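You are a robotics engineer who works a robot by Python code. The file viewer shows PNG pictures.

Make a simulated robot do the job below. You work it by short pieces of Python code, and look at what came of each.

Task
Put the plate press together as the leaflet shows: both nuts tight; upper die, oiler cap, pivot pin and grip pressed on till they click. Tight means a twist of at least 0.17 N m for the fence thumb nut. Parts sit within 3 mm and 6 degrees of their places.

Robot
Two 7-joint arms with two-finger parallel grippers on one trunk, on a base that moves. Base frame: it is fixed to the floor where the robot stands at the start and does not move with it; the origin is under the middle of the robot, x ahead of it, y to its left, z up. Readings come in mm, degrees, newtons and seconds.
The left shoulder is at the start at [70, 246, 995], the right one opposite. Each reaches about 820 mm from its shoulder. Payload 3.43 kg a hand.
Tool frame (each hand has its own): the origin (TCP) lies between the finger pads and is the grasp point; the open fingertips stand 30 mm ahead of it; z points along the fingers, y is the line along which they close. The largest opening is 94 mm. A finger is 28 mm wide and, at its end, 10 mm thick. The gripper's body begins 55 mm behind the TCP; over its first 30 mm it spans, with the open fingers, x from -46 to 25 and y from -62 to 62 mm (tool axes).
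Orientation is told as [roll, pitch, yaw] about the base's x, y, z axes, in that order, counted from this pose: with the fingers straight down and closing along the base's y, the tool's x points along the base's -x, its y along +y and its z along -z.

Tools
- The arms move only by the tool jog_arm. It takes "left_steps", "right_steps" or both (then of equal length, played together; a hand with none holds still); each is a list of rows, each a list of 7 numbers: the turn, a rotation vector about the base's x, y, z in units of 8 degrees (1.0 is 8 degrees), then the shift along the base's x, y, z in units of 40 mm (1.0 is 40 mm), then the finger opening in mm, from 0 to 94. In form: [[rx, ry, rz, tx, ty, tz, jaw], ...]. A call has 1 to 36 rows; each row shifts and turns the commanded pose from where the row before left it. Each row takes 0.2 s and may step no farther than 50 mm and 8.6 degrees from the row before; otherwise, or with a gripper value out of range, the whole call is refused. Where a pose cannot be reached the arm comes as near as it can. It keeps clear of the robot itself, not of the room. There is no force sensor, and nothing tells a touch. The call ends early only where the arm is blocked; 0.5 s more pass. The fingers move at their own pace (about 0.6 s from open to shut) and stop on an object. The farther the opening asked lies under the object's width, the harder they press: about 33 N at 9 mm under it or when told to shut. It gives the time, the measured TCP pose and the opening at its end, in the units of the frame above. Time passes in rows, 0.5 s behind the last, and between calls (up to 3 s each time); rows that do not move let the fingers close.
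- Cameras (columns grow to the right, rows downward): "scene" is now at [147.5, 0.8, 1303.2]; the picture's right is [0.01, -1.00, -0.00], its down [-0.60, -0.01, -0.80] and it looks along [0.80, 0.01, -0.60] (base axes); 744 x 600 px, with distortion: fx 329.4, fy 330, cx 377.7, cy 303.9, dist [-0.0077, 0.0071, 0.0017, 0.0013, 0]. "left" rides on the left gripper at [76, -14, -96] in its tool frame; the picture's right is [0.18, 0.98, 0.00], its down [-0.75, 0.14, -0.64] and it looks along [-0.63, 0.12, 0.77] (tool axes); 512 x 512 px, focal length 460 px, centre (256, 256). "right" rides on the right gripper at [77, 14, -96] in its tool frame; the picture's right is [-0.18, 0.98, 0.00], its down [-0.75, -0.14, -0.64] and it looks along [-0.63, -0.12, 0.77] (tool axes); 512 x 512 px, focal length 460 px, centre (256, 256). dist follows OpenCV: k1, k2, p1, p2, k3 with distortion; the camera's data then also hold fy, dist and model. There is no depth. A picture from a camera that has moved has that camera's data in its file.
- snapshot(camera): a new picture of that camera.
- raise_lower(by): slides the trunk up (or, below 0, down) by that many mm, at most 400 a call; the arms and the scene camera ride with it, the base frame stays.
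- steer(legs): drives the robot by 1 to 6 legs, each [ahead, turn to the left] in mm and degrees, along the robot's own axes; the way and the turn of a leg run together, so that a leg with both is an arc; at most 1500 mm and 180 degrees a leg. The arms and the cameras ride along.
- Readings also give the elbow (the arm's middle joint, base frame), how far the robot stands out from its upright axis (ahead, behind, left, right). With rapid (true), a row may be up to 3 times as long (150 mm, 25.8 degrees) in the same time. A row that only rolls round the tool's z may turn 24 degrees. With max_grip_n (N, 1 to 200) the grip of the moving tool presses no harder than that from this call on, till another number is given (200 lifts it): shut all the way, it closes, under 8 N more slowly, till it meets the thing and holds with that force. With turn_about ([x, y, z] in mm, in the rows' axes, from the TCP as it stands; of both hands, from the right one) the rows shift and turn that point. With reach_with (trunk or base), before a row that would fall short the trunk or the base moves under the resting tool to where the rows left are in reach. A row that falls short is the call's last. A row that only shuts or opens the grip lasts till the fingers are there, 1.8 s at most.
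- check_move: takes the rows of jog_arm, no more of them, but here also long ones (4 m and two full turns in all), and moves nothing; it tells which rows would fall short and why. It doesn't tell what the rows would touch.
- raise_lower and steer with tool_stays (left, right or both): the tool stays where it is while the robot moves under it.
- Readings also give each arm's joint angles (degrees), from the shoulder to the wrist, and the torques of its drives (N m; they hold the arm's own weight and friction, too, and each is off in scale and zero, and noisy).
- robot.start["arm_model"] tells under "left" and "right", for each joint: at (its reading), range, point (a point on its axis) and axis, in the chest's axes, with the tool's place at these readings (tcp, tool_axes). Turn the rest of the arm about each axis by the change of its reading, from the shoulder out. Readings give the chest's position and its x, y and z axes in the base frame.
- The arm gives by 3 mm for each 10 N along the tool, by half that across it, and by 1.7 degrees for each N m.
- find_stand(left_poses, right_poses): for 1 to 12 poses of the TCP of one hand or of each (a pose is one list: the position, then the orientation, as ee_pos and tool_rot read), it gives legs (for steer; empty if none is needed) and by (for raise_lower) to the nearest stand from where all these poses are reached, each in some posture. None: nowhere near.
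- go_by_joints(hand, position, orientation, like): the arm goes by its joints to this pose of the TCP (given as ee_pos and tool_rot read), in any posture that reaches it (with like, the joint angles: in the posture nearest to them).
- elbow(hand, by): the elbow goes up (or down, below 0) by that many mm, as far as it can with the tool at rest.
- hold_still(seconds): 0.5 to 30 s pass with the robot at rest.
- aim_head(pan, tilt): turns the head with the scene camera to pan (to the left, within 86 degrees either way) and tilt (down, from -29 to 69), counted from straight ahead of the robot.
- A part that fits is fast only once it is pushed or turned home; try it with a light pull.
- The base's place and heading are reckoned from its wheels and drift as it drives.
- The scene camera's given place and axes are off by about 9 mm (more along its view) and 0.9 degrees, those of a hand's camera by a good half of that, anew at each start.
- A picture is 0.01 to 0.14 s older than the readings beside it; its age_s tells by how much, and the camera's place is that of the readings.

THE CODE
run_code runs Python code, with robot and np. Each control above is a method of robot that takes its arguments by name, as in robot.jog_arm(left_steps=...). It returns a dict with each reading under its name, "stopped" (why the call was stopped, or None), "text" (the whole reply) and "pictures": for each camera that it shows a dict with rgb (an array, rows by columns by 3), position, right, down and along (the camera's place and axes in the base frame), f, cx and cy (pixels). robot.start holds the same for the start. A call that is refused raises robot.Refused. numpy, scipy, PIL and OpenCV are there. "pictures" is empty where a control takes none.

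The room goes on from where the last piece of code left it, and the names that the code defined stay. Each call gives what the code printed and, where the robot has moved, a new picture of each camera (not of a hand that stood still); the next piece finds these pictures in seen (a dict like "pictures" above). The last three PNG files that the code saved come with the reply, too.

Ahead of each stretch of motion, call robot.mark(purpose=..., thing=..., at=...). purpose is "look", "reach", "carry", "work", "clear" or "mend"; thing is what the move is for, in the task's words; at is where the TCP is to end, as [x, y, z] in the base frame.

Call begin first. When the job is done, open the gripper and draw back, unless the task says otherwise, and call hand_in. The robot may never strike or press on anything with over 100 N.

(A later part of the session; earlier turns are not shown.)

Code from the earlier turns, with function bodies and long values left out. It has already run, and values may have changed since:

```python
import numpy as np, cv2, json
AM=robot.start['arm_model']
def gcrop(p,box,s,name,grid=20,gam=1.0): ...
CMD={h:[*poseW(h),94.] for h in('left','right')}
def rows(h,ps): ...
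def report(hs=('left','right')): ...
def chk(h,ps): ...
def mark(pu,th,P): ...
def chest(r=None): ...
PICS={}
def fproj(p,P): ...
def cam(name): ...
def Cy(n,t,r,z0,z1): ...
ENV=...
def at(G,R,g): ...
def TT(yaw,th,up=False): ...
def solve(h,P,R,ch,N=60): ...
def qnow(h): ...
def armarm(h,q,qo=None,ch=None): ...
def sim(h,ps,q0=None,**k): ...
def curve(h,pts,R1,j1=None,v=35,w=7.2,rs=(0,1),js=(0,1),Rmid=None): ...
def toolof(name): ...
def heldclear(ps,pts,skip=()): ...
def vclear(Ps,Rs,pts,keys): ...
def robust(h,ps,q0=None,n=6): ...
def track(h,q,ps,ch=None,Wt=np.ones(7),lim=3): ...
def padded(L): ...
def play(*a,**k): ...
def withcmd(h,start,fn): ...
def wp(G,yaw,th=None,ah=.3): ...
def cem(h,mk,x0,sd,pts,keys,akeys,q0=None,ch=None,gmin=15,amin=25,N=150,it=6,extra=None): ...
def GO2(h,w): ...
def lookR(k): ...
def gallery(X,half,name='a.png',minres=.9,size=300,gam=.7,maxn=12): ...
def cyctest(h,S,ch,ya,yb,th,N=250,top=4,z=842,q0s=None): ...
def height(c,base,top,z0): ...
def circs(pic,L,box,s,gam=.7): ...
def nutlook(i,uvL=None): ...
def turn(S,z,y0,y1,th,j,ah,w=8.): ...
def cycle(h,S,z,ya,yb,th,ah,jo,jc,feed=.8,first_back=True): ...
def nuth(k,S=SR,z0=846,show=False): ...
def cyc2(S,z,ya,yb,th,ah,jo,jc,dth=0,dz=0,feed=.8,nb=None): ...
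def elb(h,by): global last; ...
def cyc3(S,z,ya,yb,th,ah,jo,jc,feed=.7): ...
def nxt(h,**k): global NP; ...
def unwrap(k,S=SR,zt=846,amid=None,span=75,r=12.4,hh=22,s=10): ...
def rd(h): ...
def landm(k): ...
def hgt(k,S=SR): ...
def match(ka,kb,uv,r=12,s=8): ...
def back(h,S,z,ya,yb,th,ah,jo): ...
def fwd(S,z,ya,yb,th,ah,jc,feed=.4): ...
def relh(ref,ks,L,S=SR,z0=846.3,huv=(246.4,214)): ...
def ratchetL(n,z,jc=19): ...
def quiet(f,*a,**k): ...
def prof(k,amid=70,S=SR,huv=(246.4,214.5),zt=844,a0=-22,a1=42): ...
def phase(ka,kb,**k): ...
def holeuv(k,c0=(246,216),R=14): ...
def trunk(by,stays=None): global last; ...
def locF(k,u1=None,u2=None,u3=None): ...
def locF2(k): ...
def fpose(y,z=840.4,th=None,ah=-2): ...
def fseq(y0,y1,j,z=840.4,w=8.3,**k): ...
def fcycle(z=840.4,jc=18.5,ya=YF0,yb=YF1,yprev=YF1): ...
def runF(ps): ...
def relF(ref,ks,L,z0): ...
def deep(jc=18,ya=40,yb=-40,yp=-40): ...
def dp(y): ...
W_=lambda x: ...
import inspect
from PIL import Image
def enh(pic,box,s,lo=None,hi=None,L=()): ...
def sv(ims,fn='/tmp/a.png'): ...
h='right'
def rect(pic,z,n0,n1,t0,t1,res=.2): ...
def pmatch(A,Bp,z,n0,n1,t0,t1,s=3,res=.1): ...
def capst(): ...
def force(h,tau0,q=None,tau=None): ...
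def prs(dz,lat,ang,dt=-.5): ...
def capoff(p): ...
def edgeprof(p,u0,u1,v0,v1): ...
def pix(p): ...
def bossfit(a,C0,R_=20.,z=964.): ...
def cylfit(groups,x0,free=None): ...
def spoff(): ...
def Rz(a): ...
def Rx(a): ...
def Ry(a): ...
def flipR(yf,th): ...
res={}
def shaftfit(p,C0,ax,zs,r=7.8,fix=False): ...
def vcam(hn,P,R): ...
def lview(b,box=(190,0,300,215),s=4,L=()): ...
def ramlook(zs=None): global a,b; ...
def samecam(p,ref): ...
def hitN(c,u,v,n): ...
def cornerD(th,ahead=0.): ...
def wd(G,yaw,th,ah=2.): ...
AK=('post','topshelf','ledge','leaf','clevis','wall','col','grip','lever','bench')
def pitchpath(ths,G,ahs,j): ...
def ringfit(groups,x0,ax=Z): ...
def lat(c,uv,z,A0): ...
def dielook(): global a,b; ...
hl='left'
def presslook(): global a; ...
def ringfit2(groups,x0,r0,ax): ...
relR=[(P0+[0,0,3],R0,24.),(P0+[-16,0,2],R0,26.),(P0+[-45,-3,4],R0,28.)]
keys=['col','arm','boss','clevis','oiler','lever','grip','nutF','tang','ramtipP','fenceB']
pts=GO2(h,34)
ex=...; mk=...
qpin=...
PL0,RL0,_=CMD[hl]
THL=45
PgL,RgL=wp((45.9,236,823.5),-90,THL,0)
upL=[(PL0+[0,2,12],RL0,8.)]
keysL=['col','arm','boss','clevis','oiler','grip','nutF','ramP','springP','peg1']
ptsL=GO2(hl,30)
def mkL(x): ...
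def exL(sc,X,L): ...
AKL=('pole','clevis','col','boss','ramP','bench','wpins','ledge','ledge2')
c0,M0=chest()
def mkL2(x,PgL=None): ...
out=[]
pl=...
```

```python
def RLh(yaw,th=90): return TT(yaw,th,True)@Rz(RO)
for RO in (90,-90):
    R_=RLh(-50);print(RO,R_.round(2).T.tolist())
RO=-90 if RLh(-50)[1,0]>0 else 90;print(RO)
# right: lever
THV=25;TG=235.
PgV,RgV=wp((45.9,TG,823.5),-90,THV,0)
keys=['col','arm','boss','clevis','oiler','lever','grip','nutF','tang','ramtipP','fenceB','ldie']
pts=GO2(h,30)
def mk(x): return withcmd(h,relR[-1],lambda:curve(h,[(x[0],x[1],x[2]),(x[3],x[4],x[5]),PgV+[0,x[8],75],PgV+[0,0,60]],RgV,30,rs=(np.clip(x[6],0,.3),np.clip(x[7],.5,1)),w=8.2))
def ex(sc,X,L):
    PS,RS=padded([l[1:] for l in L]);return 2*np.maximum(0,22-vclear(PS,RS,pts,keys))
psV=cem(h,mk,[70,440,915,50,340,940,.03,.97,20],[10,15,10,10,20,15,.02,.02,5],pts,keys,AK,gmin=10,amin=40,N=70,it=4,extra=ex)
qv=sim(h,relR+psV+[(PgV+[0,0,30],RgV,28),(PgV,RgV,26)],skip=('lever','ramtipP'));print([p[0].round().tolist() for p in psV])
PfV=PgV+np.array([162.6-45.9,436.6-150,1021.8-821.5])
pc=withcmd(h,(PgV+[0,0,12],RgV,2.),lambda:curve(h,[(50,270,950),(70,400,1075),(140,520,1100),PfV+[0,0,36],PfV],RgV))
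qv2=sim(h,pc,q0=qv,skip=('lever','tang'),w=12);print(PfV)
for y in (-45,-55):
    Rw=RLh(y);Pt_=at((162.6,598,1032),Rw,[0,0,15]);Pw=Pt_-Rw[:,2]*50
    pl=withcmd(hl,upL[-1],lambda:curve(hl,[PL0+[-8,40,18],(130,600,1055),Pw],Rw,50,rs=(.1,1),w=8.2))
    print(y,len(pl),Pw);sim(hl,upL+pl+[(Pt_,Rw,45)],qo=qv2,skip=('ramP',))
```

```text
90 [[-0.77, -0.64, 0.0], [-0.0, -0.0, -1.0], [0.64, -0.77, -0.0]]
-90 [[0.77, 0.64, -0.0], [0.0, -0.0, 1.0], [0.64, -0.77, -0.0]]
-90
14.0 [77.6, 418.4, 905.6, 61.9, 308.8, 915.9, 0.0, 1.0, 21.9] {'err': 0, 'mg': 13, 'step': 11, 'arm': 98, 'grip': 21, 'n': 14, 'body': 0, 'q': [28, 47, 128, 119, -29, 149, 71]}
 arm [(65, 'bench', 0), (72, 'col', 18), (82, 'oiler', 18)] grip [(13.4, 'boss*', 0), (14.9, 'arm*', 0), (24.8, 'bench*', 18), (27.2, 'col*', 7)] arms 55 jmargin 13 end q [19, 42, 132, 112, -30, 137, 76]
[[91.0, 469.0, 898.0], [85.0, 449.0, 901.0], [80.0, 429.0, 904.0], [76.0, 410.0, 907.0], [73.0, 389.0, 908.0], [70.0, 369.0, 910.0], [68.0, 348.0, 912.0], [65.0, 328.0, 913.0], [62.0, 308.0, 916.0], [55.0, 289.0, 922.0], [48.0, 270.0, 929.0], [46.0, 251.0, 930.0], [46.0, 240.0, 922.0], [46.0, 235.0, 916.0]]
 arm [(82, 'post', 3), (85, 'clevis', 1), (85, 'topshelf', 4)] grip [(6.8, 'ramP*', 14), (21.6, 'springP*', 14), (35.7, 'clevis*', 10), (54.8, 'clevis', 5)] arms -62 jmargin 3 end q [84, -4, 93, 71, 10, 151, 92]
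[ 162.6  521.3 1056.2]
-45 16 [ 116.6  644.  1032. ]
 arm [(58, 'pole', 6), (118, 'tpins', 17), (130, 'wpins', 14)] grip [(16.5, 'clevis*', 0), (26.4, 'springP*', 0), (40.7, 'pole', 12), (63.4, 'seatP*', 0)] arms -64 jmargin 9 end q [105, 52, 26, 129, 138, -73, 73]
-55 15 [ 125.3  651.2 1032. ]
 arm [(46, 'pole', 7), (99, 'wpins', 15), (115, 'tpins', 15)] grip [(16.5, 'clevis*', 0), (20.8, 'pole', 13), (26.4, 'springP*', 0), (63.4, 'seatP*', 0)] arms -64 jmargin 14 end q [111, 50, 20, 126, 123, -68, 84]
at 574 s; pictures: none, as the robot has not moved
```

```python
def levpose(tg,th,zb=823.5,n=45.9):
    R=TT(-90,th,True);s,c_=np.sin(np.radians(th)),np.cos(np.radians(th))
    P=np.array([n,tg,zb+14*abs(s)+29.2*c_])+np.array([0,20*s,0]);return P,R
TG=234.
for THV in (8,0,-10):
    PgV,RgV=levpose(TG,THV)
    def ex(sc,X,L):
        PS,RS=padded([l[1:] for l in L]);return 2*np.maximum(0,22-vclear(PS,RS,pts,keys))+.2*np.abs(sc['q'][:,5])
    psV=cem(h,mk,[70,420,915,50,320,930,.0,.97,20],[10,15,10,10,20,15,.02,.02,5],pts,keys,AK,gmin=10,amin=40,N=60,it=3,extra=ex)
    qv=sim(h,relR+psV+[(PgV+[0,0,30],RgV,28),(PgV,RgV,26)],skip=('lever','ramtipP'))
    PfV=PgV+np.array([162.6-45.9,436.6-150,1021.8-821.5])
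    pc=withcmd(h,(PgV+[0,0,12],RgV,2.),lambda:curve(h,[(50,270,950),(70,400,1075),(140,520,1100),PfV+[0,0,36],PfV],RgV))
    qv2=sim(h,pc,q0=qv,skip=('lever','tang'),w=12);res['lev',THV]=(psV,PgV,RgV,qv,qv2,PfV)
    print('  left end vs right',armarm(hl,np.array([108,51,23,128,130,-70,78.]),qv2))
    al=relR+psV[1::2]+[(PgV,RgV,26)]+pc[1::2]+[pc[-1]];print(robot.check_move(right_steps=rows(h,al))['text'][:300])
```

```text
39.7 [75.7, 416.8, 915.4, 56.8, 292.6, 904.3, -0.0, 1.0, 11.3] {'err': 0, 'mg': 12, 'step': 11, 'arm': 111, 'grip': 18, 'n': 15, 'body': 0, 'q': [25, 55, 135, 120, 7, 123, 88]}
 arm [(65, 'bench', 0), (96, 'tang', 0), (105, 'col', 19)] grip [(13.4, 'boss*', 0), (14.9, 'arm*', 0), (24.7, 'bench*', 19), (27.8, 'ldieP*', 1)] arms 55 jmargin 12 end q [19, 50, 135, 113, 4, 114, 90]
 arm [(89, 'post', 4), (96, 'topshelf', 5), (107, 'leaf', 12)] grip [(4.9, 'ramP*', 14), (20.6, 'springP*', 14), (34.2, 'clevis*', 10), (55.5, 'lsup2*', 0)] arms -50 jmargin 3 end q [69, 2, 112, 81, -1, 150, 89]
  left end vs right 13
right hand would fall short: row 17, 18, 19 (row 17: the arm would meet the other arm; short by 16.0 mm and 0.0 degrees; the last pose is in reach with the trunk moved by -150.0 mm; with reach_with the robot looks for a place from which the rows are in reach)
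37.0 [54.7, 374.0, 911.7, 44.7, 243.0, 900.1, 0.0, 1.0, 21.2] {'err': 0, 'mg': 12, 'step': 12, 'arm': 99, 'grip': 23, 'n': 16, 'body': 0, 'q': [32, 63, 127, 119, 29, 105, 97]}
 arm [(65, 'bench', 0), (96, 'tang', 0), (98, 'post', 18)] grip [(13.4, 'boss*', 0), (14.9, 'arm*', 0), (24.7, 'bench*', 20), (27.8, 'ldieP*', 1)] arms 55 jmargin 12 end q [27, 59, 125, 112, 26, 97, 98]
 arm [(78, 'post', 5), (83, 'topshelf', 5), (101, 'leaf', 12)] grip [(1.5, 'ramP*', 14), (17.0, 'springP*', 14), (37.3, 'clevis*', 10), (54.0, 'seatP*', 14)] arms -58 jmargin 20 end q [70, 7, 111, 85, 18, 134, 102]
  left end vs right 20
right hand would fall short: row 19, 20 (row 19: the arm would meet the other arm; short by 38.0 mm and 0.0 degrees; the last pose is in reach with the trunk moved by -50.0 mm; with reach_with the robot looks for a place from which the rows are in reach)
36.0 [70.8, 390.4, 899.8, 69.2, 292.6, 922.7, 0.0, 1.0, 14.1] {'err': 0, 'mg': 15, 'step': 11, 'arm': 91, 'grip': 25, 'n': 17, 'body': 0, 'q': [28, 66, 132, 117, 44, 95, 95]}
 arm [(65, 'bench', 0), (90, 'post', 19), (96, 'tang', 0)] grip [(13.4, 'boss*', 0), (14.9, 'arm*', 0), (24.7, 'bench*', 21), (27.8, 'ldieP*', 1)] arms 55 jmargin 15 end q [24, 62, 129, 110, 41, 88, 95]
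 arm [(80, 'post', 6), (85, 'topshelf', 6), (100, 'leaf', 12)] grip [(1.5, 'ramP*', 14), (17.2, 'springP*', 14), (37.5, 'clevis*', 9), (54.0, 'seatP*', 14)] arms -52 jmargin 16 end q [66, 13, 115, 90, 28, 123, 108]
  left end vs right 30
right hand would fall short: row 19, 20 (row 19: the arm would meet the other arm; short by 11.0 mm and 0.0 degrees; the last pose is in reach with the trunk moved by -50.0 mm; with reach_with the robot looks for a place from which the rows are in reach)
at 574 s; pictures: scene
```

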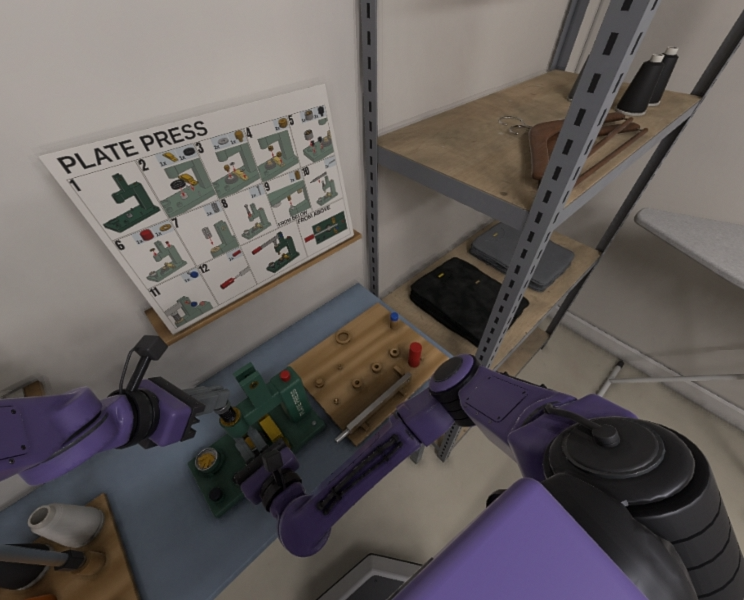

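```python
print(ENV.keys() if isinstance(ENV,dict) else ENV)
report()
print(CMD)
print(relR,upL)
```

```text
dict_keys(['bench', 'tray', 'wall', 'ledge', 'leaf', 'ledge2', 'leaf2', 'post', 'post2', 'topshelf', 'ttray', 'spools', 'pole', 'polef', 'tpins', 'base', 'col', 'arm', 'boss', 'clevis', 'anvil', 'studF', 'studR', 'cupring', 'sock1', 'sock2', 'oiler', 'ldie', 'peg1', 'peg2', 'ramfoot', 'pin', 'grip', 'lever', 'lsup1', 'lsup2', 'wpeg', 'wpeg2', 'wpeg3', 'table', 'fenceP', 'fenceB', 'tang', 'ringP', 'ldieP', 'washF', 'washR', 'wpins', 'nutR', 'nutF', 'cupP', 'seatW', 'seatP', 'springP', 'peg1W', 'peg2W', 'ramP', 'ramtipP'])
left P [ 159.6  503.4 1053. ] err [-0.2  1.4  0.6] rot err [-0.3  0.1 -0.2] jaw 4.6 elbow [ -38.3  704.8 1475.1] q [146.7, -8.7, 14.9, 117.1, 100.6, -31.4, 55.9]
right P [144.6 494.7 896.8] err [1.1 1.3 6.5] rot err [-0.1 -0.   0.1] jaw 13.4 elbow [-105.4  195.9 1050. ] q [44.7, 20.3, 75.0, 95.3, -77.5, 97.1, 81.0]
{'left': [array([ 159.8,  502. , 1052.4]), array([[ 0.2, -1. ,  0.2],
       [-0.7, -0.3, -0.6],
       [ 0.6,  0. , -0.8]]), np.float64(5.0)], 'right': [array([143.5, 493.4, 890.3]), array([[ 0.1, -0. ,  1. ],
       [ 0. , -1. , -0. ],
       [ 1. ,  0. , -0.1]]), np.float64(2.0)]}
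[(array([143.5, 493.4, 893.3]), array([[ 0.1, -0. ,  1. ],
       [ 0. , -1. , -0. ],
       [ 1. ,  0. , -0.1]]), 24.0), (array([127.5, 493.4, 892.3]), array([[ 0.1, -0. ,  1. ],
       [ 0. , -1. , -0. ],
       [ 1. ,  0. , -0.1]]), 26.0), (array([ 98.5, 490.4, 894.3]), array([[ 0.1, -0. ,  1. ],
       [ 0. , -1. , -0. ],
       [ 1. ,  0. , -0.1]]), 28.0)] [(array([ 159.8,  504. , 1064.4]), array([[ 0.2, -1. ,  0.2],
       [-0.7, -0.3, -0.6],
       [ 0.6,  0. , -0.8]]), 8.0)]
at 574 s; pictures: none, as the robot has not moved
```

```python
print(AK,AKL)
for k,v in ENV.items(): print(k,v if not callable(v) else [c.cell_contents for c in (v.__closure__ or [])])
s=nxt('scene');Image.fromarray(cv2.resize(cam(s)['rgb'].astype(np.uint8),None,fx=1.6,fy=1.6,interpolation=cv2.INTER_CUBIC)).save('/tmp/a.png');print(s)
```

```text
('post', 'topshelf', 'ledge', 'leaf', 'clevis', 'wall', 'col', 'grip', 'lever', 'bench') ('pole', 'clevis', 'col', 'boss', 'ramP', 'bench', 'wpins', 'ledge', 'ledge2')
bench ('b', array([  0.,   0., 770.]), array([ 402., 1560.,  798.]))
tray ('b', array([ 20.,  15., 798.]), array([288. , 346. , 812.2]))
wall ('b', array([ 400., -900.,    0.]), array([ 900., 2000., 2500.]))
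ledge ('b', array([ 298.,   52., 1057.]), array([ 400.,  517., 1074.]))
leaf ('b', array([ 315.,   66., 1074.]), array([ 400.,  502., 1375.]))
ledge2 ('b', array([ 298.,  700., 1030.]), array([ 400., 1200., 1060.]))
leaf2 ('b', array([ 315.,  715., 1060.]), array([ 400., 1200., 1375.]))
post ('b', array([-58., -92.,   0.]), array([ -12.,  -50., 2000.]))
post2 ('b', array([355., -95.,   0.]), array([ 400.,  -52., 2000.]))
topshelf ('b', array([ -58., -900., 1178.]), array([ 400.,  -52., 1290.]))
ttray ('b', array([ 20., 750., 805.]), array([ 287., 1300.,  817.]))
spools ('b', array([215., 765., 817.]), array([ 285., 1200.,  915.]))
pole ('c', array([ 184.,  803.,   10.,  817., 1135.]))
polef ('c', array([184., 810.,  24., 817., 850.]))
tpins ('b', array([ 30., 775., 817.]), array([ 210., 1200.,  865.]))
base ('b', array([ 98., 357., 798.]), array([227. , 612. , 821.1]))
col ('b', array([142. , 360. , 821.1]), array([184., 405., 963.]))
arm ('b', array([147., 404., 922.]), array([179., 495., 963.]))
boss ('c', array([162.8, 495.6,  20. , 920.5, 964. ]))
clevis ('b', array([146. , 419.5, 963. ]), array([ 179.3,  454. , 1049. ]))
anvil ('c', array([162.9, 495.6,  14.4, 821.3, 835.7]))
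studF ('c', array([116.4, 449.5,   3. , 821.1, 837. ]))
studR ('c', array([208.8, 449.1,   3. , 821.1, 837. ]))
cupring ('c', array([193.3, 574.9,  27. , 821.1, 827.7]))
sock1 ('c', array([118.5, 545.7,  10.5, 821.1, 833.4]))
sock2 ('c', array([122.7, 590.6,  10.5, 821.1, 833.4]))
oiler ('c', array([162.8, 379.5,   9. , 962. , 977.5]))
ldie ('c', array([122.6, 240.7,  12. , 812.2, 823.5]))
peg1 ('c', array([119.1, 545.7,  11. , 821. , 846. ]))
peg2 ('c', array([123.3, 590.9,  11. , 821. , 846. ]))
ramfoot ('c', array([254.7, 176. ,  21.5, 811.8, 818.5]))
pin ('c', array([187.5,  45. ,  12. , 812. , 862. ]))
grip ('c', array([ 71.4,  94. ,  16. , 812.2, 882.4]))
lever ('b', array([ 39.8, 137. , 821.5]), array([ 52., 331., 843.]))
lsup1 ('b', array([ 22., 168., 810.]), array([ 68., 184., 822.]))
lsup2 ('b', array([ 22., 288., 810.]), array([ 68., 304., 822.]))
wpeg ('c', array([188.9, 240.2,   6. , 812.2, 821.6]))
wpeg2 ('c', array([119. , 302. ,   6. , 809.7, 820. ]))
wpeg3 ('c', array([ 80. ,  72. ,   6. , 809.7, 820. ]))
table ('b', array([-1500.,   100.,     0.]), array([-835., 2200.,  960.]))
fenceP ('b', array([104.5, 437.6, 821.3]), array([221. , 461.6, 825.7]))
fenceB ('b', array([136.5, 437.6, 821.3]), array([189. , 461.6, 838.3]))
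tang ('b', array([ 40., 331., 826.]), array([ 52., 365., 839.]))
ringP ('c', array([162.9, 495.6,  28.2, 821.3, 832.6]))
ldieP ('c', array([162.9, 495.5,  11. , 821.3, 848.5]))
washF ('c', array([116.7, 449.6,  10.2, 825.7, 827.4]))
washR ('c', array([208.7, 449.4,  10.2, 825.7, 827.4]))
wpins ('b', array([108., 862., 817.]), array([ 128., 1200.,  925.]))
nutR ('c', array([208.7, 449.4,  12.9, 827.4, 842.7]))
nutF ('c', array([116.7, 449.6,  12.9, 827.4, 842.7]))
cupP ('c', array([193.4, 575.6,  21.5, 821. , 846. ]))
seatW ('c', array([188.5, 304.1,  12. , 812. , 824.5]))
seatP ('c', array([162.8, 495.6,  17. , 964. , 969. ]))
springP ('c', array([ 162.8,  495.6,   12. ,  968. , 1006. ]))
peg1W ('c', array([122. , 176.3,  12. , 812. , 823.5]))
peg2W ('c', array([122. , 112.3,  12. , 812. , 823.5]))
ramP ('c', array([ 162.5,  495.6,   14.3, 1007. , 1021.5]))
ramtipP ('c', array([162.8, 495.6,   8. , 888. , 921. ]))
S244
at 574 s; pictures: a.png
```

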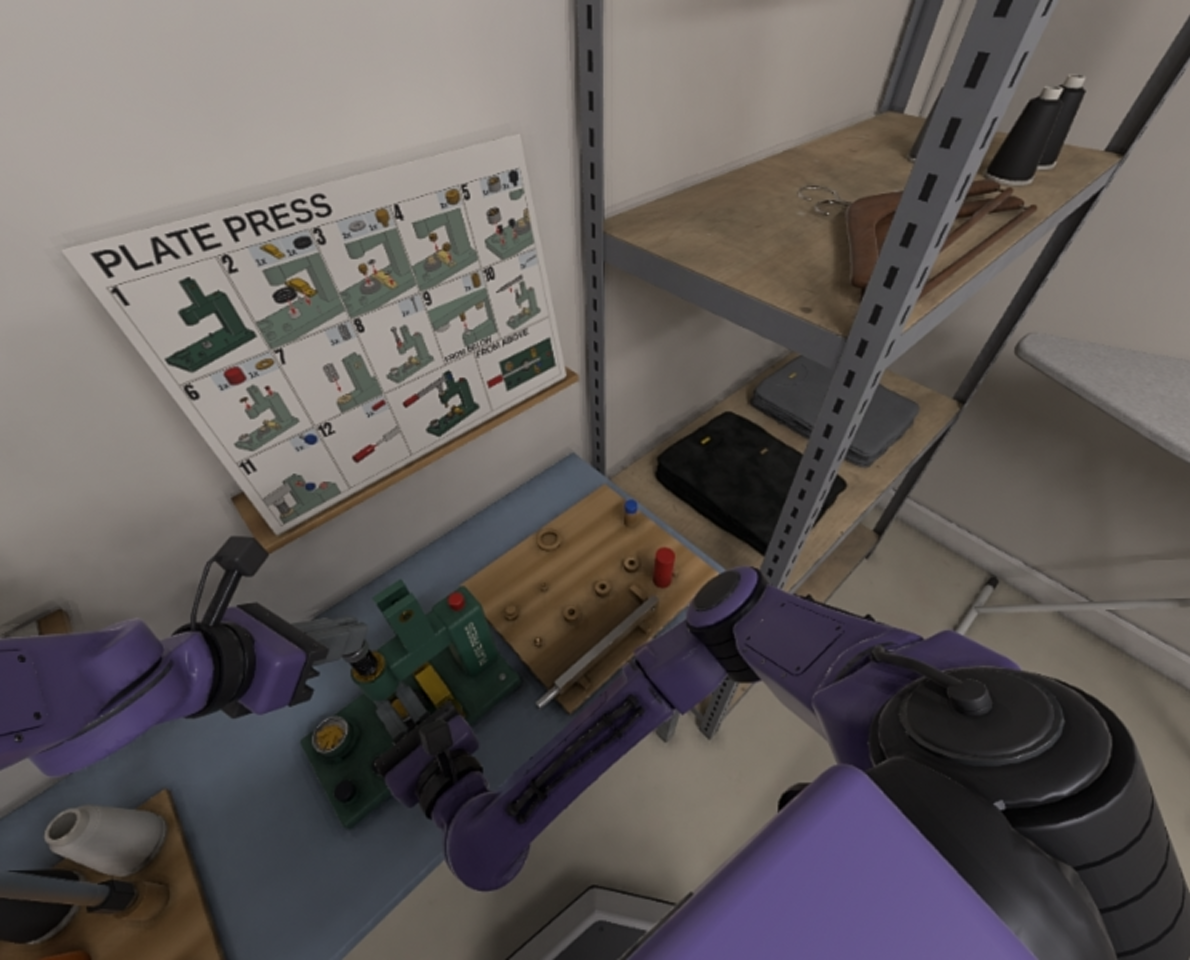

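```python
c=cam('S244')
im=gcrop(c,(130,150,370,340),5,None,20,1.0)
Image.fromarray(im).save('/tmp/a.png')
print([k for k in PICS][:60])
gallery(np.array([162.6,436.6,1032.7]),45,'/tmp/b.png',minres=.9,size=330)
for k,v in res.items(): print(k)
```

```text
['S5', 'R5', 'L5', 'S6', 'R6', 'R7', 'S7', 'S8', 'L9', 'R10', 'fR6', 'fR10', 'fL5', 'R11', 'R12', 'R14', 'S15', 'L15', 'R15', 'R16', 'L16', 'R17', 'L17', 'R18', 'L18', 'R19', 'L19', 'S20', 'R21', 'L21', 'S21', 'R22', 'R23', 'R24', 'L24', 'R25', 'L25', 'R26', 'L26', 'R27', 'R28', 'R29', 'L29', 'R30', 'L30', 'R31', 'L31', 'R32', 'R33', 'R34', 'L34', 'R35', 'R36', 'R37', 'S38', 'R39', 'R40', 'R41', 'R42', 'R43']
(0, 1)
(0, -1)
(-15, 1)
(-15, -1)
(-70, 36)
(-55, 36)
('pin', -25)
('pin', -45)
('pin', -65)
('pin', -85)
('lev', 8)
('lev', 0)
('lev', -10)
at 574 s; pictures: a.png, b.png
```

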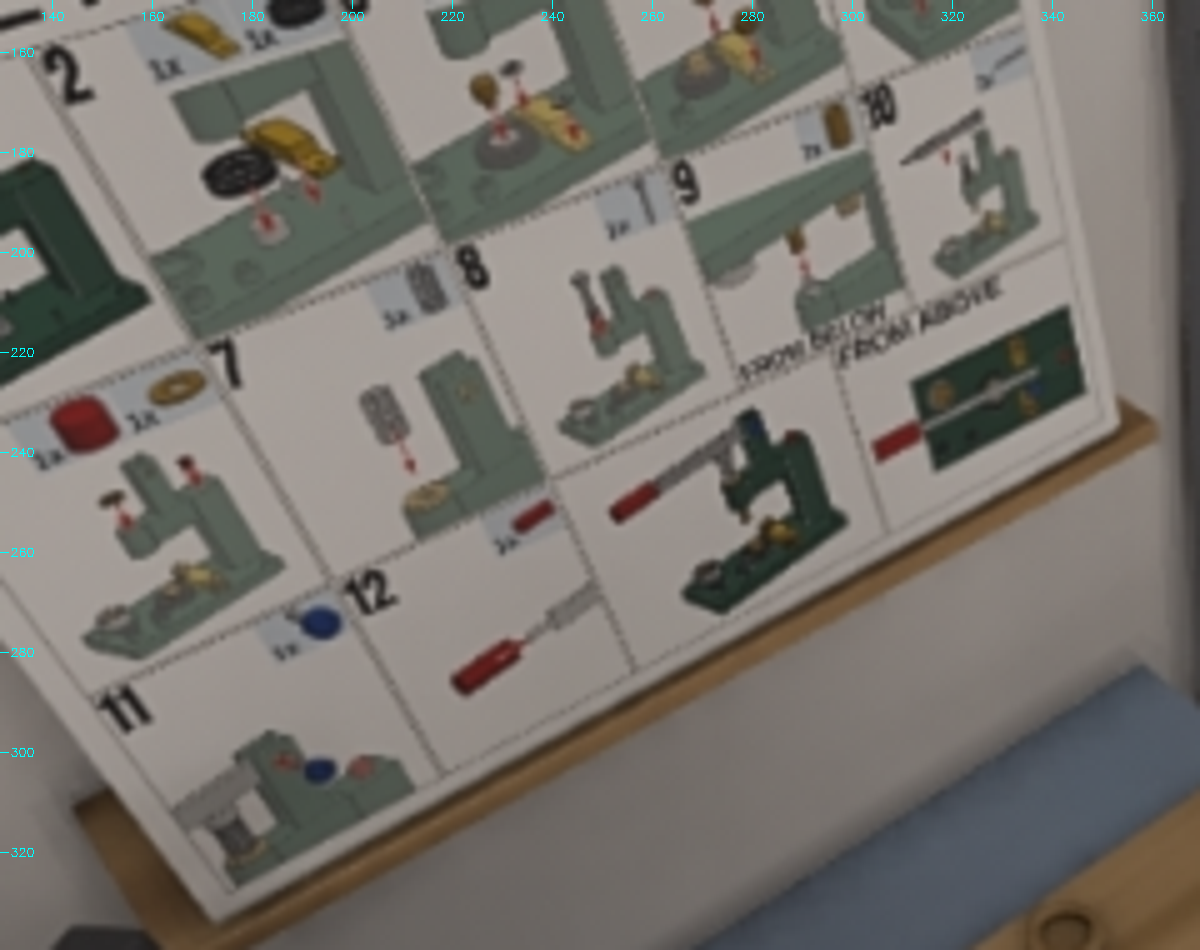

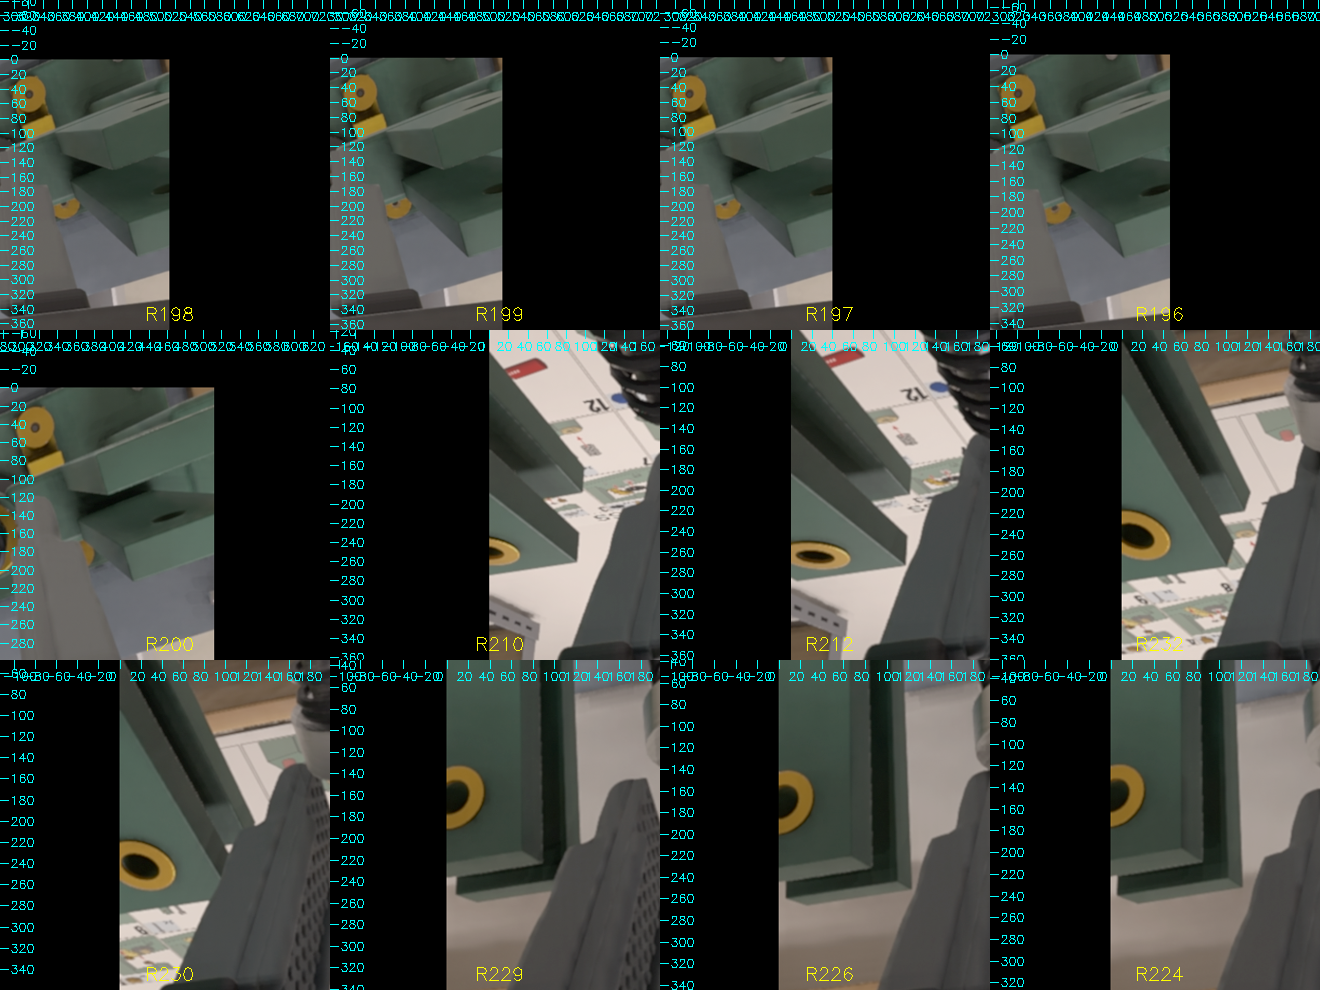

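```python
psV,PgV,RgV,qv,qv2,PfV=res['lev',-10]
print(PgV,PfV,qv,qv2,len(psV))
for p in psV: print(p[0].round(0),round(float(p[2])),np.round(p[1][:,2],2),np.round(p[1][:,0],2))
for k in ['ldie','ramfoot','seatW','peg1W','peg2W']: pass
ENV['udieP']=Cy(162.8,495.6,8,878,921)
qr=sim('right',relR,skip=('ramtipP','udieP'))
qr2=sim('right',psV,q0=qr)
PL0=CMD['left'][0]
RW_=RLh(-45);print(RW_.round(2))
PwL=np.array([118,648,1032.])
psL=upL+withcmd('left',upL[-1],lambda:curve('left',[PL0+[-8,40,18],(130,600,1055),PwL],RW_,50,rs=(.1,1),js=(.3,1)))
print(len(psL));ql=sim('left',psL,skip=('ramP',))
robust('left',psL)
chk('left',psL)
```

```text
[ 45.9 230.5 854.7] [ 162.6  517.1 1055. ] [ 24.3  62.1 129.4 110.4  40.7  87.9  94.8] [ 66.3  12.6 115.2  89.6  27.9 123.3 107.7] 17
[ 90. 469. 895.] 28 [ 1.  -0.  -0.1] [ 0.1 -0.1  1. ]
[ 84. 452. 895.] 28 [ 1.  -0.1 -0.2] [ 0.2 -0.1  1. ]
[ 79. 436. 896.] 28 [ 0.9 -0.1 -0.3] [ 0.3 -0.2  0.9]
[ 74. 420. 897.] 29 [ 0.9 -0.2 -0.4] [ 0.3 -0.3  0.9]
[ 72. 403. 899.] 29 [ 0.8 -0.2 -0.5] [ 0.3 -0.4  0.8]
[ 71. 387. 900.] 29 [ 0.8 -0.2 -0.6] [ 0.4 -0.5  0.8]
[ 70. 370. 903.] 29 [ 0.7 -0.2 -0.7] [ 0.4 -0.6  0.7]
[ 70. 353. 907.] 29 [ 0.6 -0.2 -0.7] [ 0.4 -0.7  0.6]
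[ 70. 337. 912.] 29 [ 0.6 -0.2 -0.8] [ 0.4 -0.8  0.5]
[ 70. 320. 916.] 29 [ 0.5 -0.2 -0.9] [ 0.4 -0.8  0.4]
[ 70. 304. 920.] 29 [ 0.4 -0.1 -0.9] [ 0.3 -0.9  0.3]
[ 68. 288. 924.] 30 [ 0.3 -0.1 -0.9] [ 0.3 -0.9  0.2]
[ 60. 272. 926.] 30 [ 0.2 -0.  -1. ] [ 0.2 -1.   0.1]
[ 50. 257. 929.] 30 [ 0.1  0.  -1. ] [ 0.1 -1.  -0. ]
[ 46. 243. 929.] 30 [ 0.1  0.1 -1. ] [ 0.1 -1.  -0.1]
[ 46. 235. 922.] 30 [ 0.   0.1 -1. ] [ 0.  -1.  -0.1]
[ 46. 231. 915.] 30 [ 0.   0.2 -1. ] [ 0.  -1.  -0.2]
 arm [(65, 'bench', 0), (96, 'tang', 0), (106, 'lever', 0)] grip [(13.4, 'boss*', 0), (14.9, 'arm*', 0), (27.8, 'ldieP*', 1), (28.7, 'nutF', 0)] arms 55 jmargin 43 end q [41, 23, 73, 101, -84, 104, 77]
 arm [(90, 'post', 16), (102, 'topshelf', 16), (103, 'bench', 0)] grip [(25.0, 'boss*', 0), (29.2, 'arm*', 0), (29.4, 'col*', 6), (29.4, 'lever*', 7)] arms 84 jmargin 15 end q [28, 66, 132, 117, 44, 95, 95]
[[ 0.7 -0.   0.7]
 [ 0.7 -0.  -0.7]
 [ 0.   1.  -0. ]]
19
 arm [(57, 'pole', 7), (121, 'tpins', 18), (128, 'wpins', 16)] grip [(16.5, 'clevis*', 0), (26.4, 'springP*', 0), (38.8, 'pole', 14), (63.4, 'seatP*', 0)] arms 58 jmargin 9 end q [111, 59, 15, 135, 129, -74, 74]
   [105, 67, 22, 135, 123, -65, 69] err 0.0 step 6 (57, 'pole')
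   [117, 33, 3, 135, 151, -101, 94] err 0.0 step 5 (57, 'pole')
   [114, 52, 10, 135, 135, -82, 79] err 0.0 step 3 (57, 'pole')
   [116, 45, 7, 135, 141, -89, 85] err 0.0 step 4 (57, 'pole')
   [108, 64, 19, 135, 125, -69, 71] err 0.0 step 5 (57, 'pole')
   [108, 64, 18, 135, 125, -69, 71] err 0.0 step 5 (57, 'pole')
every row is in reach
at 574 s; pictures: scene
```

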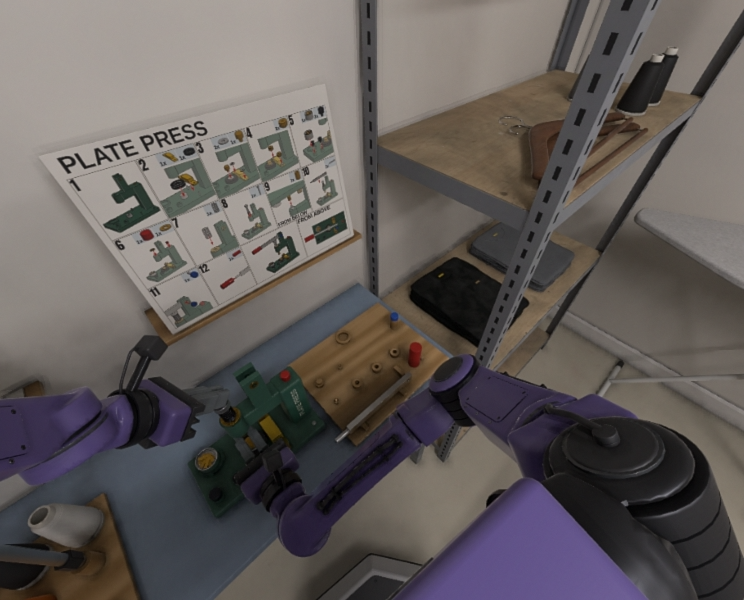

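```python
chk('right',relR)
upL3=[(upL[0][0]+[0,0,0],upL[0][1],8.),(PL0+[-2,8,16],upL[0][1],8.),(PL0+[-4,16,18],upL[0][1],8.)]
sim('left',upL3,skip=('ramP',))
mark('clear','upper die',relR[-1][0])
play(left=upL3,right=relR)
a=nxt('right');b=nxt('left');print(a,b)
sv([cam(a)['rgb'].astype(np.uint8),cam(b)['rgb'].astype(np.uint8)])
```

```text
every row is in reach
 arm [(137, 'pole', 2), (160, 'leaf2', 2), (169, 'ramP', 0)] grip [(16.5, 'clevis*', 0), (26.4, 'springP*', 0), (63.4, 'seatP*', 0), (68.4, 'boss*', 0)] arms 58 jmargin 14 end q [151, -8, 14, 120, 97, -32, 59]
["left joints allow a turn about the tool's z of: [80.0, -110.0]", "right joints allow a turn about the tool's z of: [90.0, -250.0]"]
left P [ 157.2  519.1 1068.3] err [ 1.4  1.1 -2.1] rot err [-0.3  0.1 -0.2] jaw 6.9 elbow [ -53.2  719.4 1489.3] q [150.5, -6.9, 13.9, 120.2, 97.5, -32.5, 58.4]
right P [100.4 490.  897.8] err [ 1.8 -0.4  3.5] rot err [-0.1  0.1  0.4] jaw 30.4 elbow [-123.8  182.5 1036.7] q [41.1, 23.7, 74.0, 102.3, -84.1, 102.6, 76.1]
R245 L246
at 575 s; pictures: scene, right, left, a.png
```

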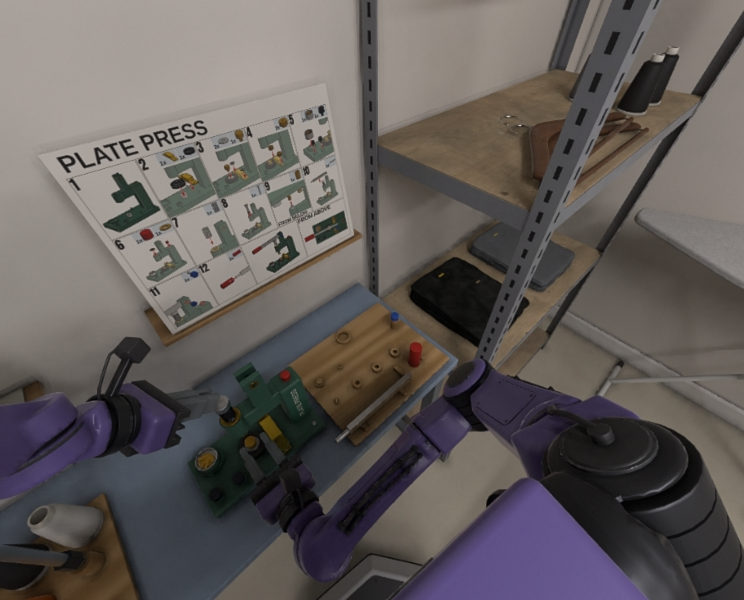

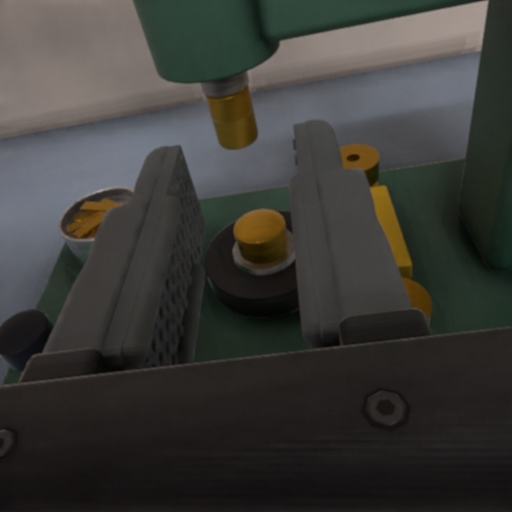

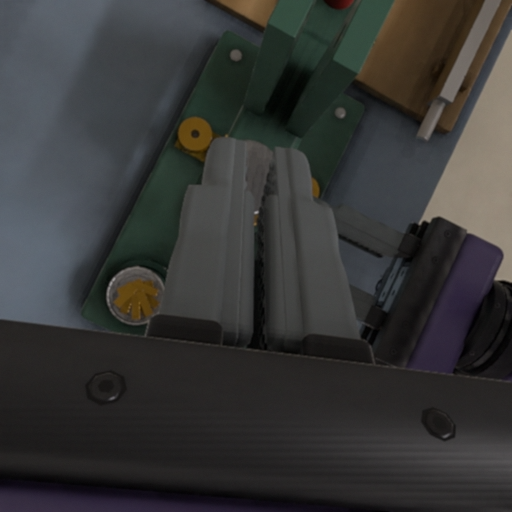

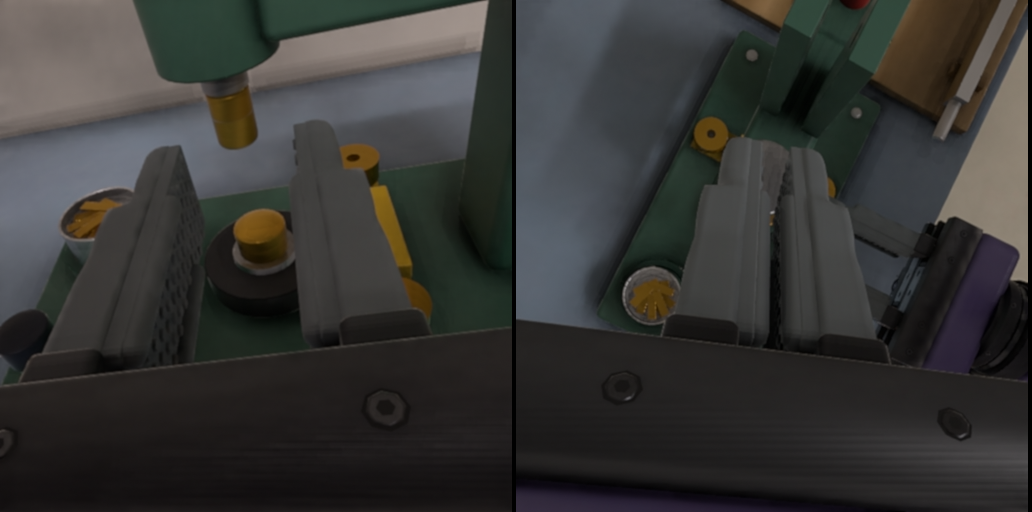

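```python
PgV,RgV=levpose(243,-10);PfV=PgV+[116.7,286.6,200.3];print(PgV,PfV)
hov=PgV+[0,0,45]
psV=curve('right',[(76,425,898),(70,335,914),(52,272,926),hov+[0,2,12],hov],RgV,30,rs=(0,.93))
print(len(psV));qv=sim('right',psV);robust('right',psV)
PwL=np.array([116,650,1032.])
psL=curve('left',[PL0+[-8,40,18],(130,600,1055),PwL],RW_,50,rs=(0,1),js=(.3,1))
print(len(psL));ql=sim('left',psL,skip=('ramP',))
n=max(len(psL),len(psV))
print(robot.check_move(left_steps=rows('left',psL+[psL[-1]]*(n-len(psL))),right_steps=rows('right',psV+[psV[-1]]*(n-len(psV))))['text'])
# later carry
dn=[(PgV+[0,0,z],RgV,30) for z in (25,8,0)]
q1=sim('right',dn,q0=qv,skip=('lever',))
car=withcmd('right',(PgV,RgV,2),lambda:curve('right',[PgV+[0,0,40],PgV+[15,40,150],PfV+[-50,-120,60],PfV+[0,-10,55],PfV+[0,0,35],PfV],RgV,2))
q2=sim('right',car,q0=q1,skip=('lever',),qo=ql);print(len(car))
LEVP=np.array([[n_,t_,z_] for n_ in (39.8,51.9) for t_ in np.r_[137.4:331:8,331] for z_ in (821.5,843)]+[[45.9+a,t_,832.3+b] for t_ in (340,352,364) for a,b in ((6,0),(-6,0),(0,6),(0,-6))])
LEVT=(LEVP-PgV)@RgV
heldclear(car,LEVT,skip=('lever','tang','lsup1','lsup2','tray'))
```

```text
[ 45.9 239.5 854.7] [ 162.6  526.1 1055. ]
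19
 arm [(101, 'post', 17), (104, 'bench', 0), (120, 'clevis', 11)] grip [(22.8, 'boss*', 0), (26.3, 'lever*', 18), (26.4, 'col*', 6), (27.2, 'arm*', 0)] arms 84 jmargin 7 end q [21, 61, 140, 116, 36, 99, 92]
   [18, 59, 144, 116, 33, 102, 90] err 0.0 step 12 (104, 'bench')
   [18, 59, 144, 116, 33, 102, 90] err 0.0 step 11 (104, 'bench')
   [26, 63, 133, 116, 40, 96, 95] err 0.1 step 9 (95, 'post')
   [35, 66, 122, 116, 46, 90, 99] err 0.1 step 9 (88, 'post')
   [41, 68, 116, 116, 48, 88, 100] err 0.1 step 9 (85, 'post')
   [56, 69, 99, 116, 54, 81, 104] err 0.1 step 10 (77, 'post')
17
 arm [(57, 'pole', 5), (121, 'tpins', 16), (128, 'wpins', 14)] grip [(34.4, 'springP*', 0), (38.5, 'pole', 12), (39.6, 'clevis*', 0), (69.6, 'seatP*', 0)] arms 97 jmargin 9 end q [112, 60, 13, 135, 128, -73, 74]
every row is in reach
 arm [(105, 'post', 0), (133, 'topshelf', 0), (135, 'grip', 2)] grip [(24.7, 'bench*', 2), (30.0, 'lsup2*', 2), (37.3, 'ldie*', 2), (46.4, 'lsup1*', 2)] arms 230 jmargin 8 end q [18, 58, 138, 111, 34, 94, 92]
 arm [(79, 'post', 6), (85, 'topshelf', 6), (100, 'leaf', 13)] grip [(7.8, 'ramP*', 15), (19.7, 'springP*', 15), (33.7, 'clevis*', 10), (49.9, 'lsup2*', 0)] arms 58 jmargin 7 end q [64, 9, 118, 88, 21, 128, 104]
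16
 held [(-10.7, 'clevis', 14), (0.3, 'ramP', 15), (15.8, 'springP', 15), (31.6, 'grip', 0)]
at 575 s; pictures: scene
```

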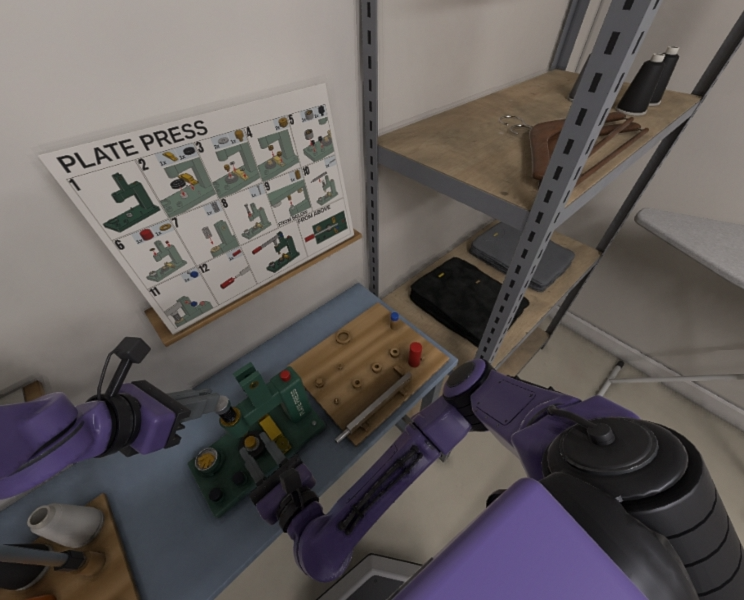

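```python
mark('reach','lever',hov)
play(left=psL,right=psV)
a=nxt('right');b=nxt('left');print(a,b)
sv([cv2.resize(cam(x)['rgb'].astype(np.uint8),None,fx=1.5,fy=1.5,interpolation=cv2.INTER_CUBIC) for x in (a,b)])
```

```text
["left joints allow a turn about the tool's z of: [280.0, -110.0]", "right joints allow a turn about the tool's z of: [80.0, -280.0]"]
left P [ 117.   651.5 1029.4] err [ 1.   1.5 -2.6] rot err [ 0.1 -0.2  0.2] jaw 49.3 elbow [ -25.4 1003.8 1282. ] q [111.5, 59.7, 13.7, 134.9, 128.2, -74.3, 74.4]
right P [ 45.6 240.7 901.5] err [-0.3  1.2  1.8] rot err [ 0.2 -0.1  0.3] jaw 29.8 elbow [-235.3   29.2 1149.9] q [34.2, 66.6, 123.8, 116.4, 45.5, 90.6, 97.8]
R247 L248
at 579 s; pictures: scene, right, left, a.png
```

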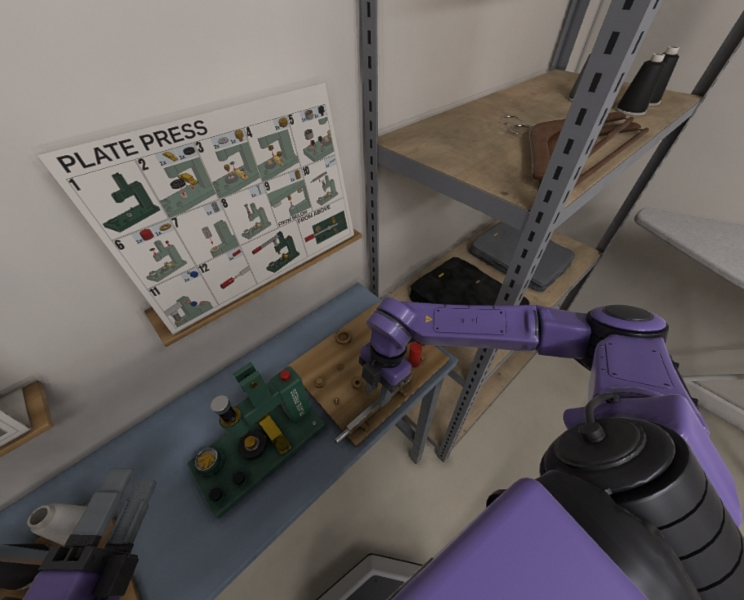

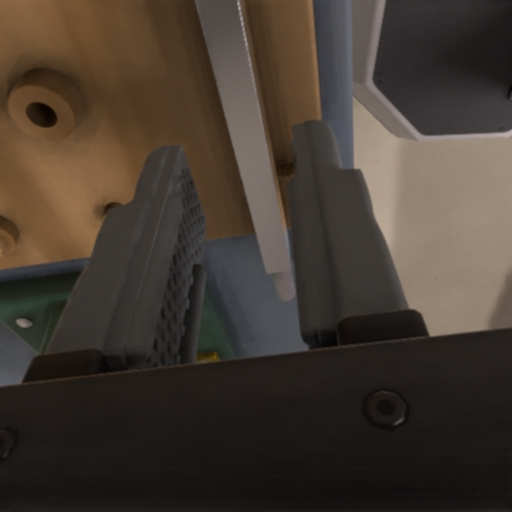

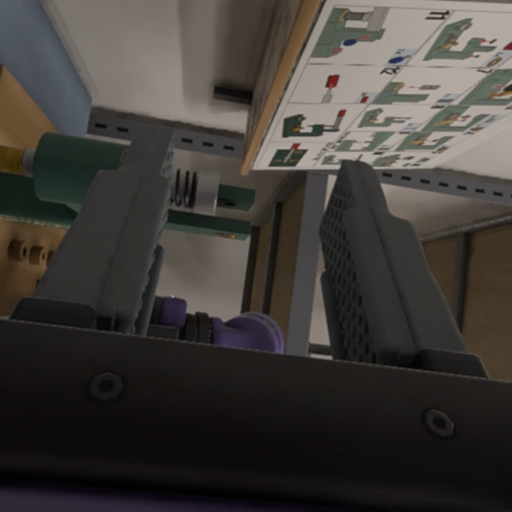

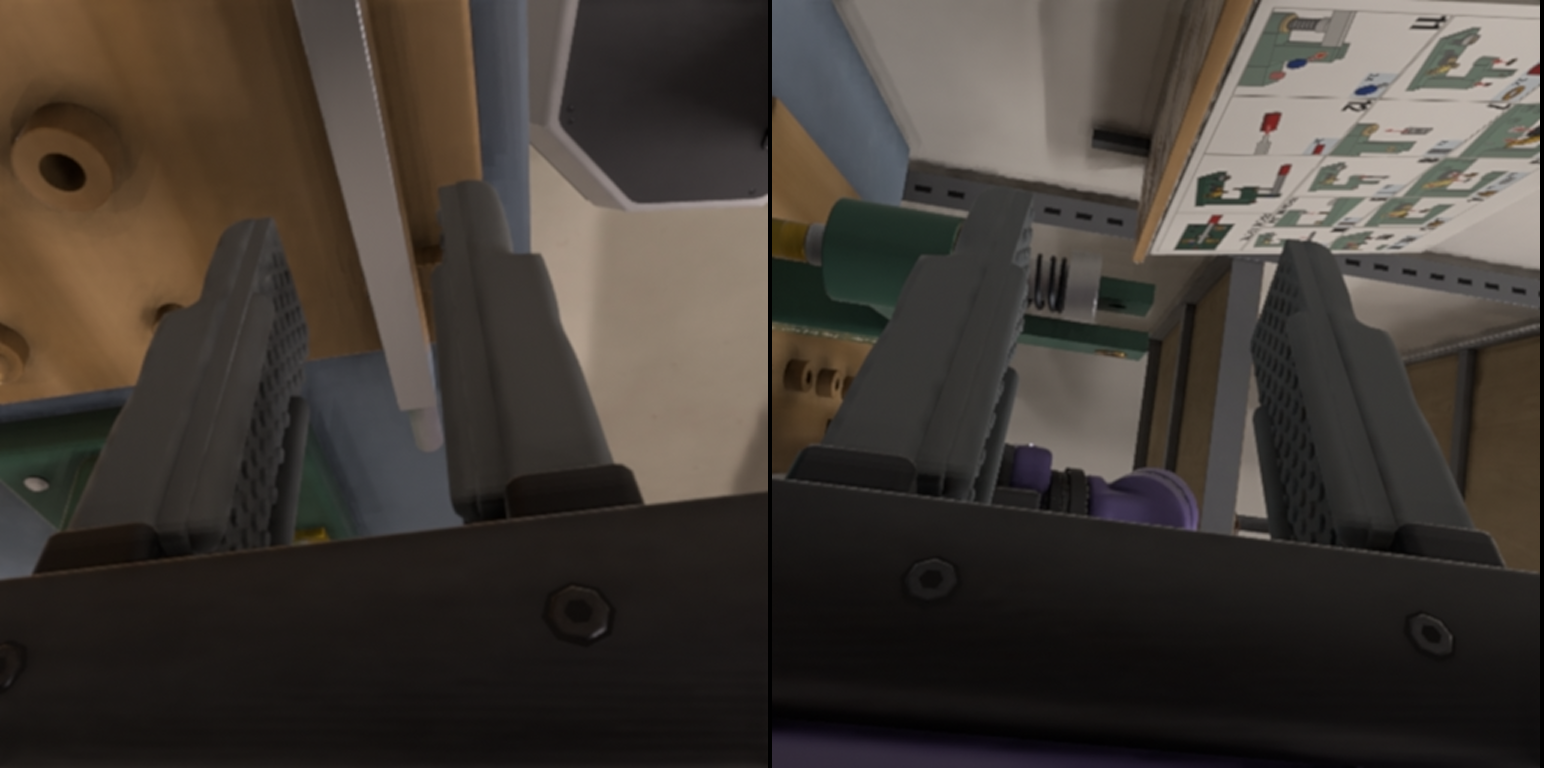

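```python
c=cam('R247')
def ov(pic,box,s,segs,lo=None,hi=None,col=(255,0,255)):
    im=enh(pic,box,s,lo,hi);c=cam(pic)
    for a,b in segs:
        X=np.linspace(np.array(a,float),np.array(b,float),max(3,int(np.linalg.norm(np.array(a,float)-b)/1.5)));U=(fproj(c,X)-np.array(box[:2])+.5)*s-.5
        for p in U: cv2.circle(im,tuple(int(round(x)) for x in p),1,col,-1)
    return im
segs=[((39.8,190,843),(39.8,331,843)),((51.9,190,843),(51.9,331,843)),((39.8,331,843),(51.9,331,843))]
sv([ov('R247',(180,0,320,160),5,segs),ov('R247',(230,150,330,310),5,segs)])
def edgeN(pic,t,z,n0,w=2.5):
    c=cam(pic);im=cv2.GaussianBlur(c['rgb'].astype(np.float32),(0,0),.5);s=np.arange(n0-w,n0+w,.03);pr=0
    for dt in(-1.5,0,1.5):
        uv=fproj(c,np.c_[s,np.full(len(s),t+dt),np.full(len(s),z)]).astype(np.float32);pr=pr+cv2.remap(im,uv[None,:,0],uv[None,:,1],cv2.INTER_CUBIC)[0]
    g=np.linalg.norm(pr[8:]-pr[:-8],axis=1);return round(float(s[4:-4][g.argmax()]),2)
for t in (210,230,250,270,290,320): print(t,edgeN('R247',t,843,39.8),edgeN('R247',t,843,51.9))
print(toolof('R247')[0],c['position'])
```

```text
210 40.57 51.92
230 40.06 51.95
250 40.15 52.28
270 38.89 52.28
290 38.8 52.46
320 39.85 52.55
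[ 45.8 240.  901.3] [ 29.4 157.7 978.4]
at 579 s; pictures: a.png
```

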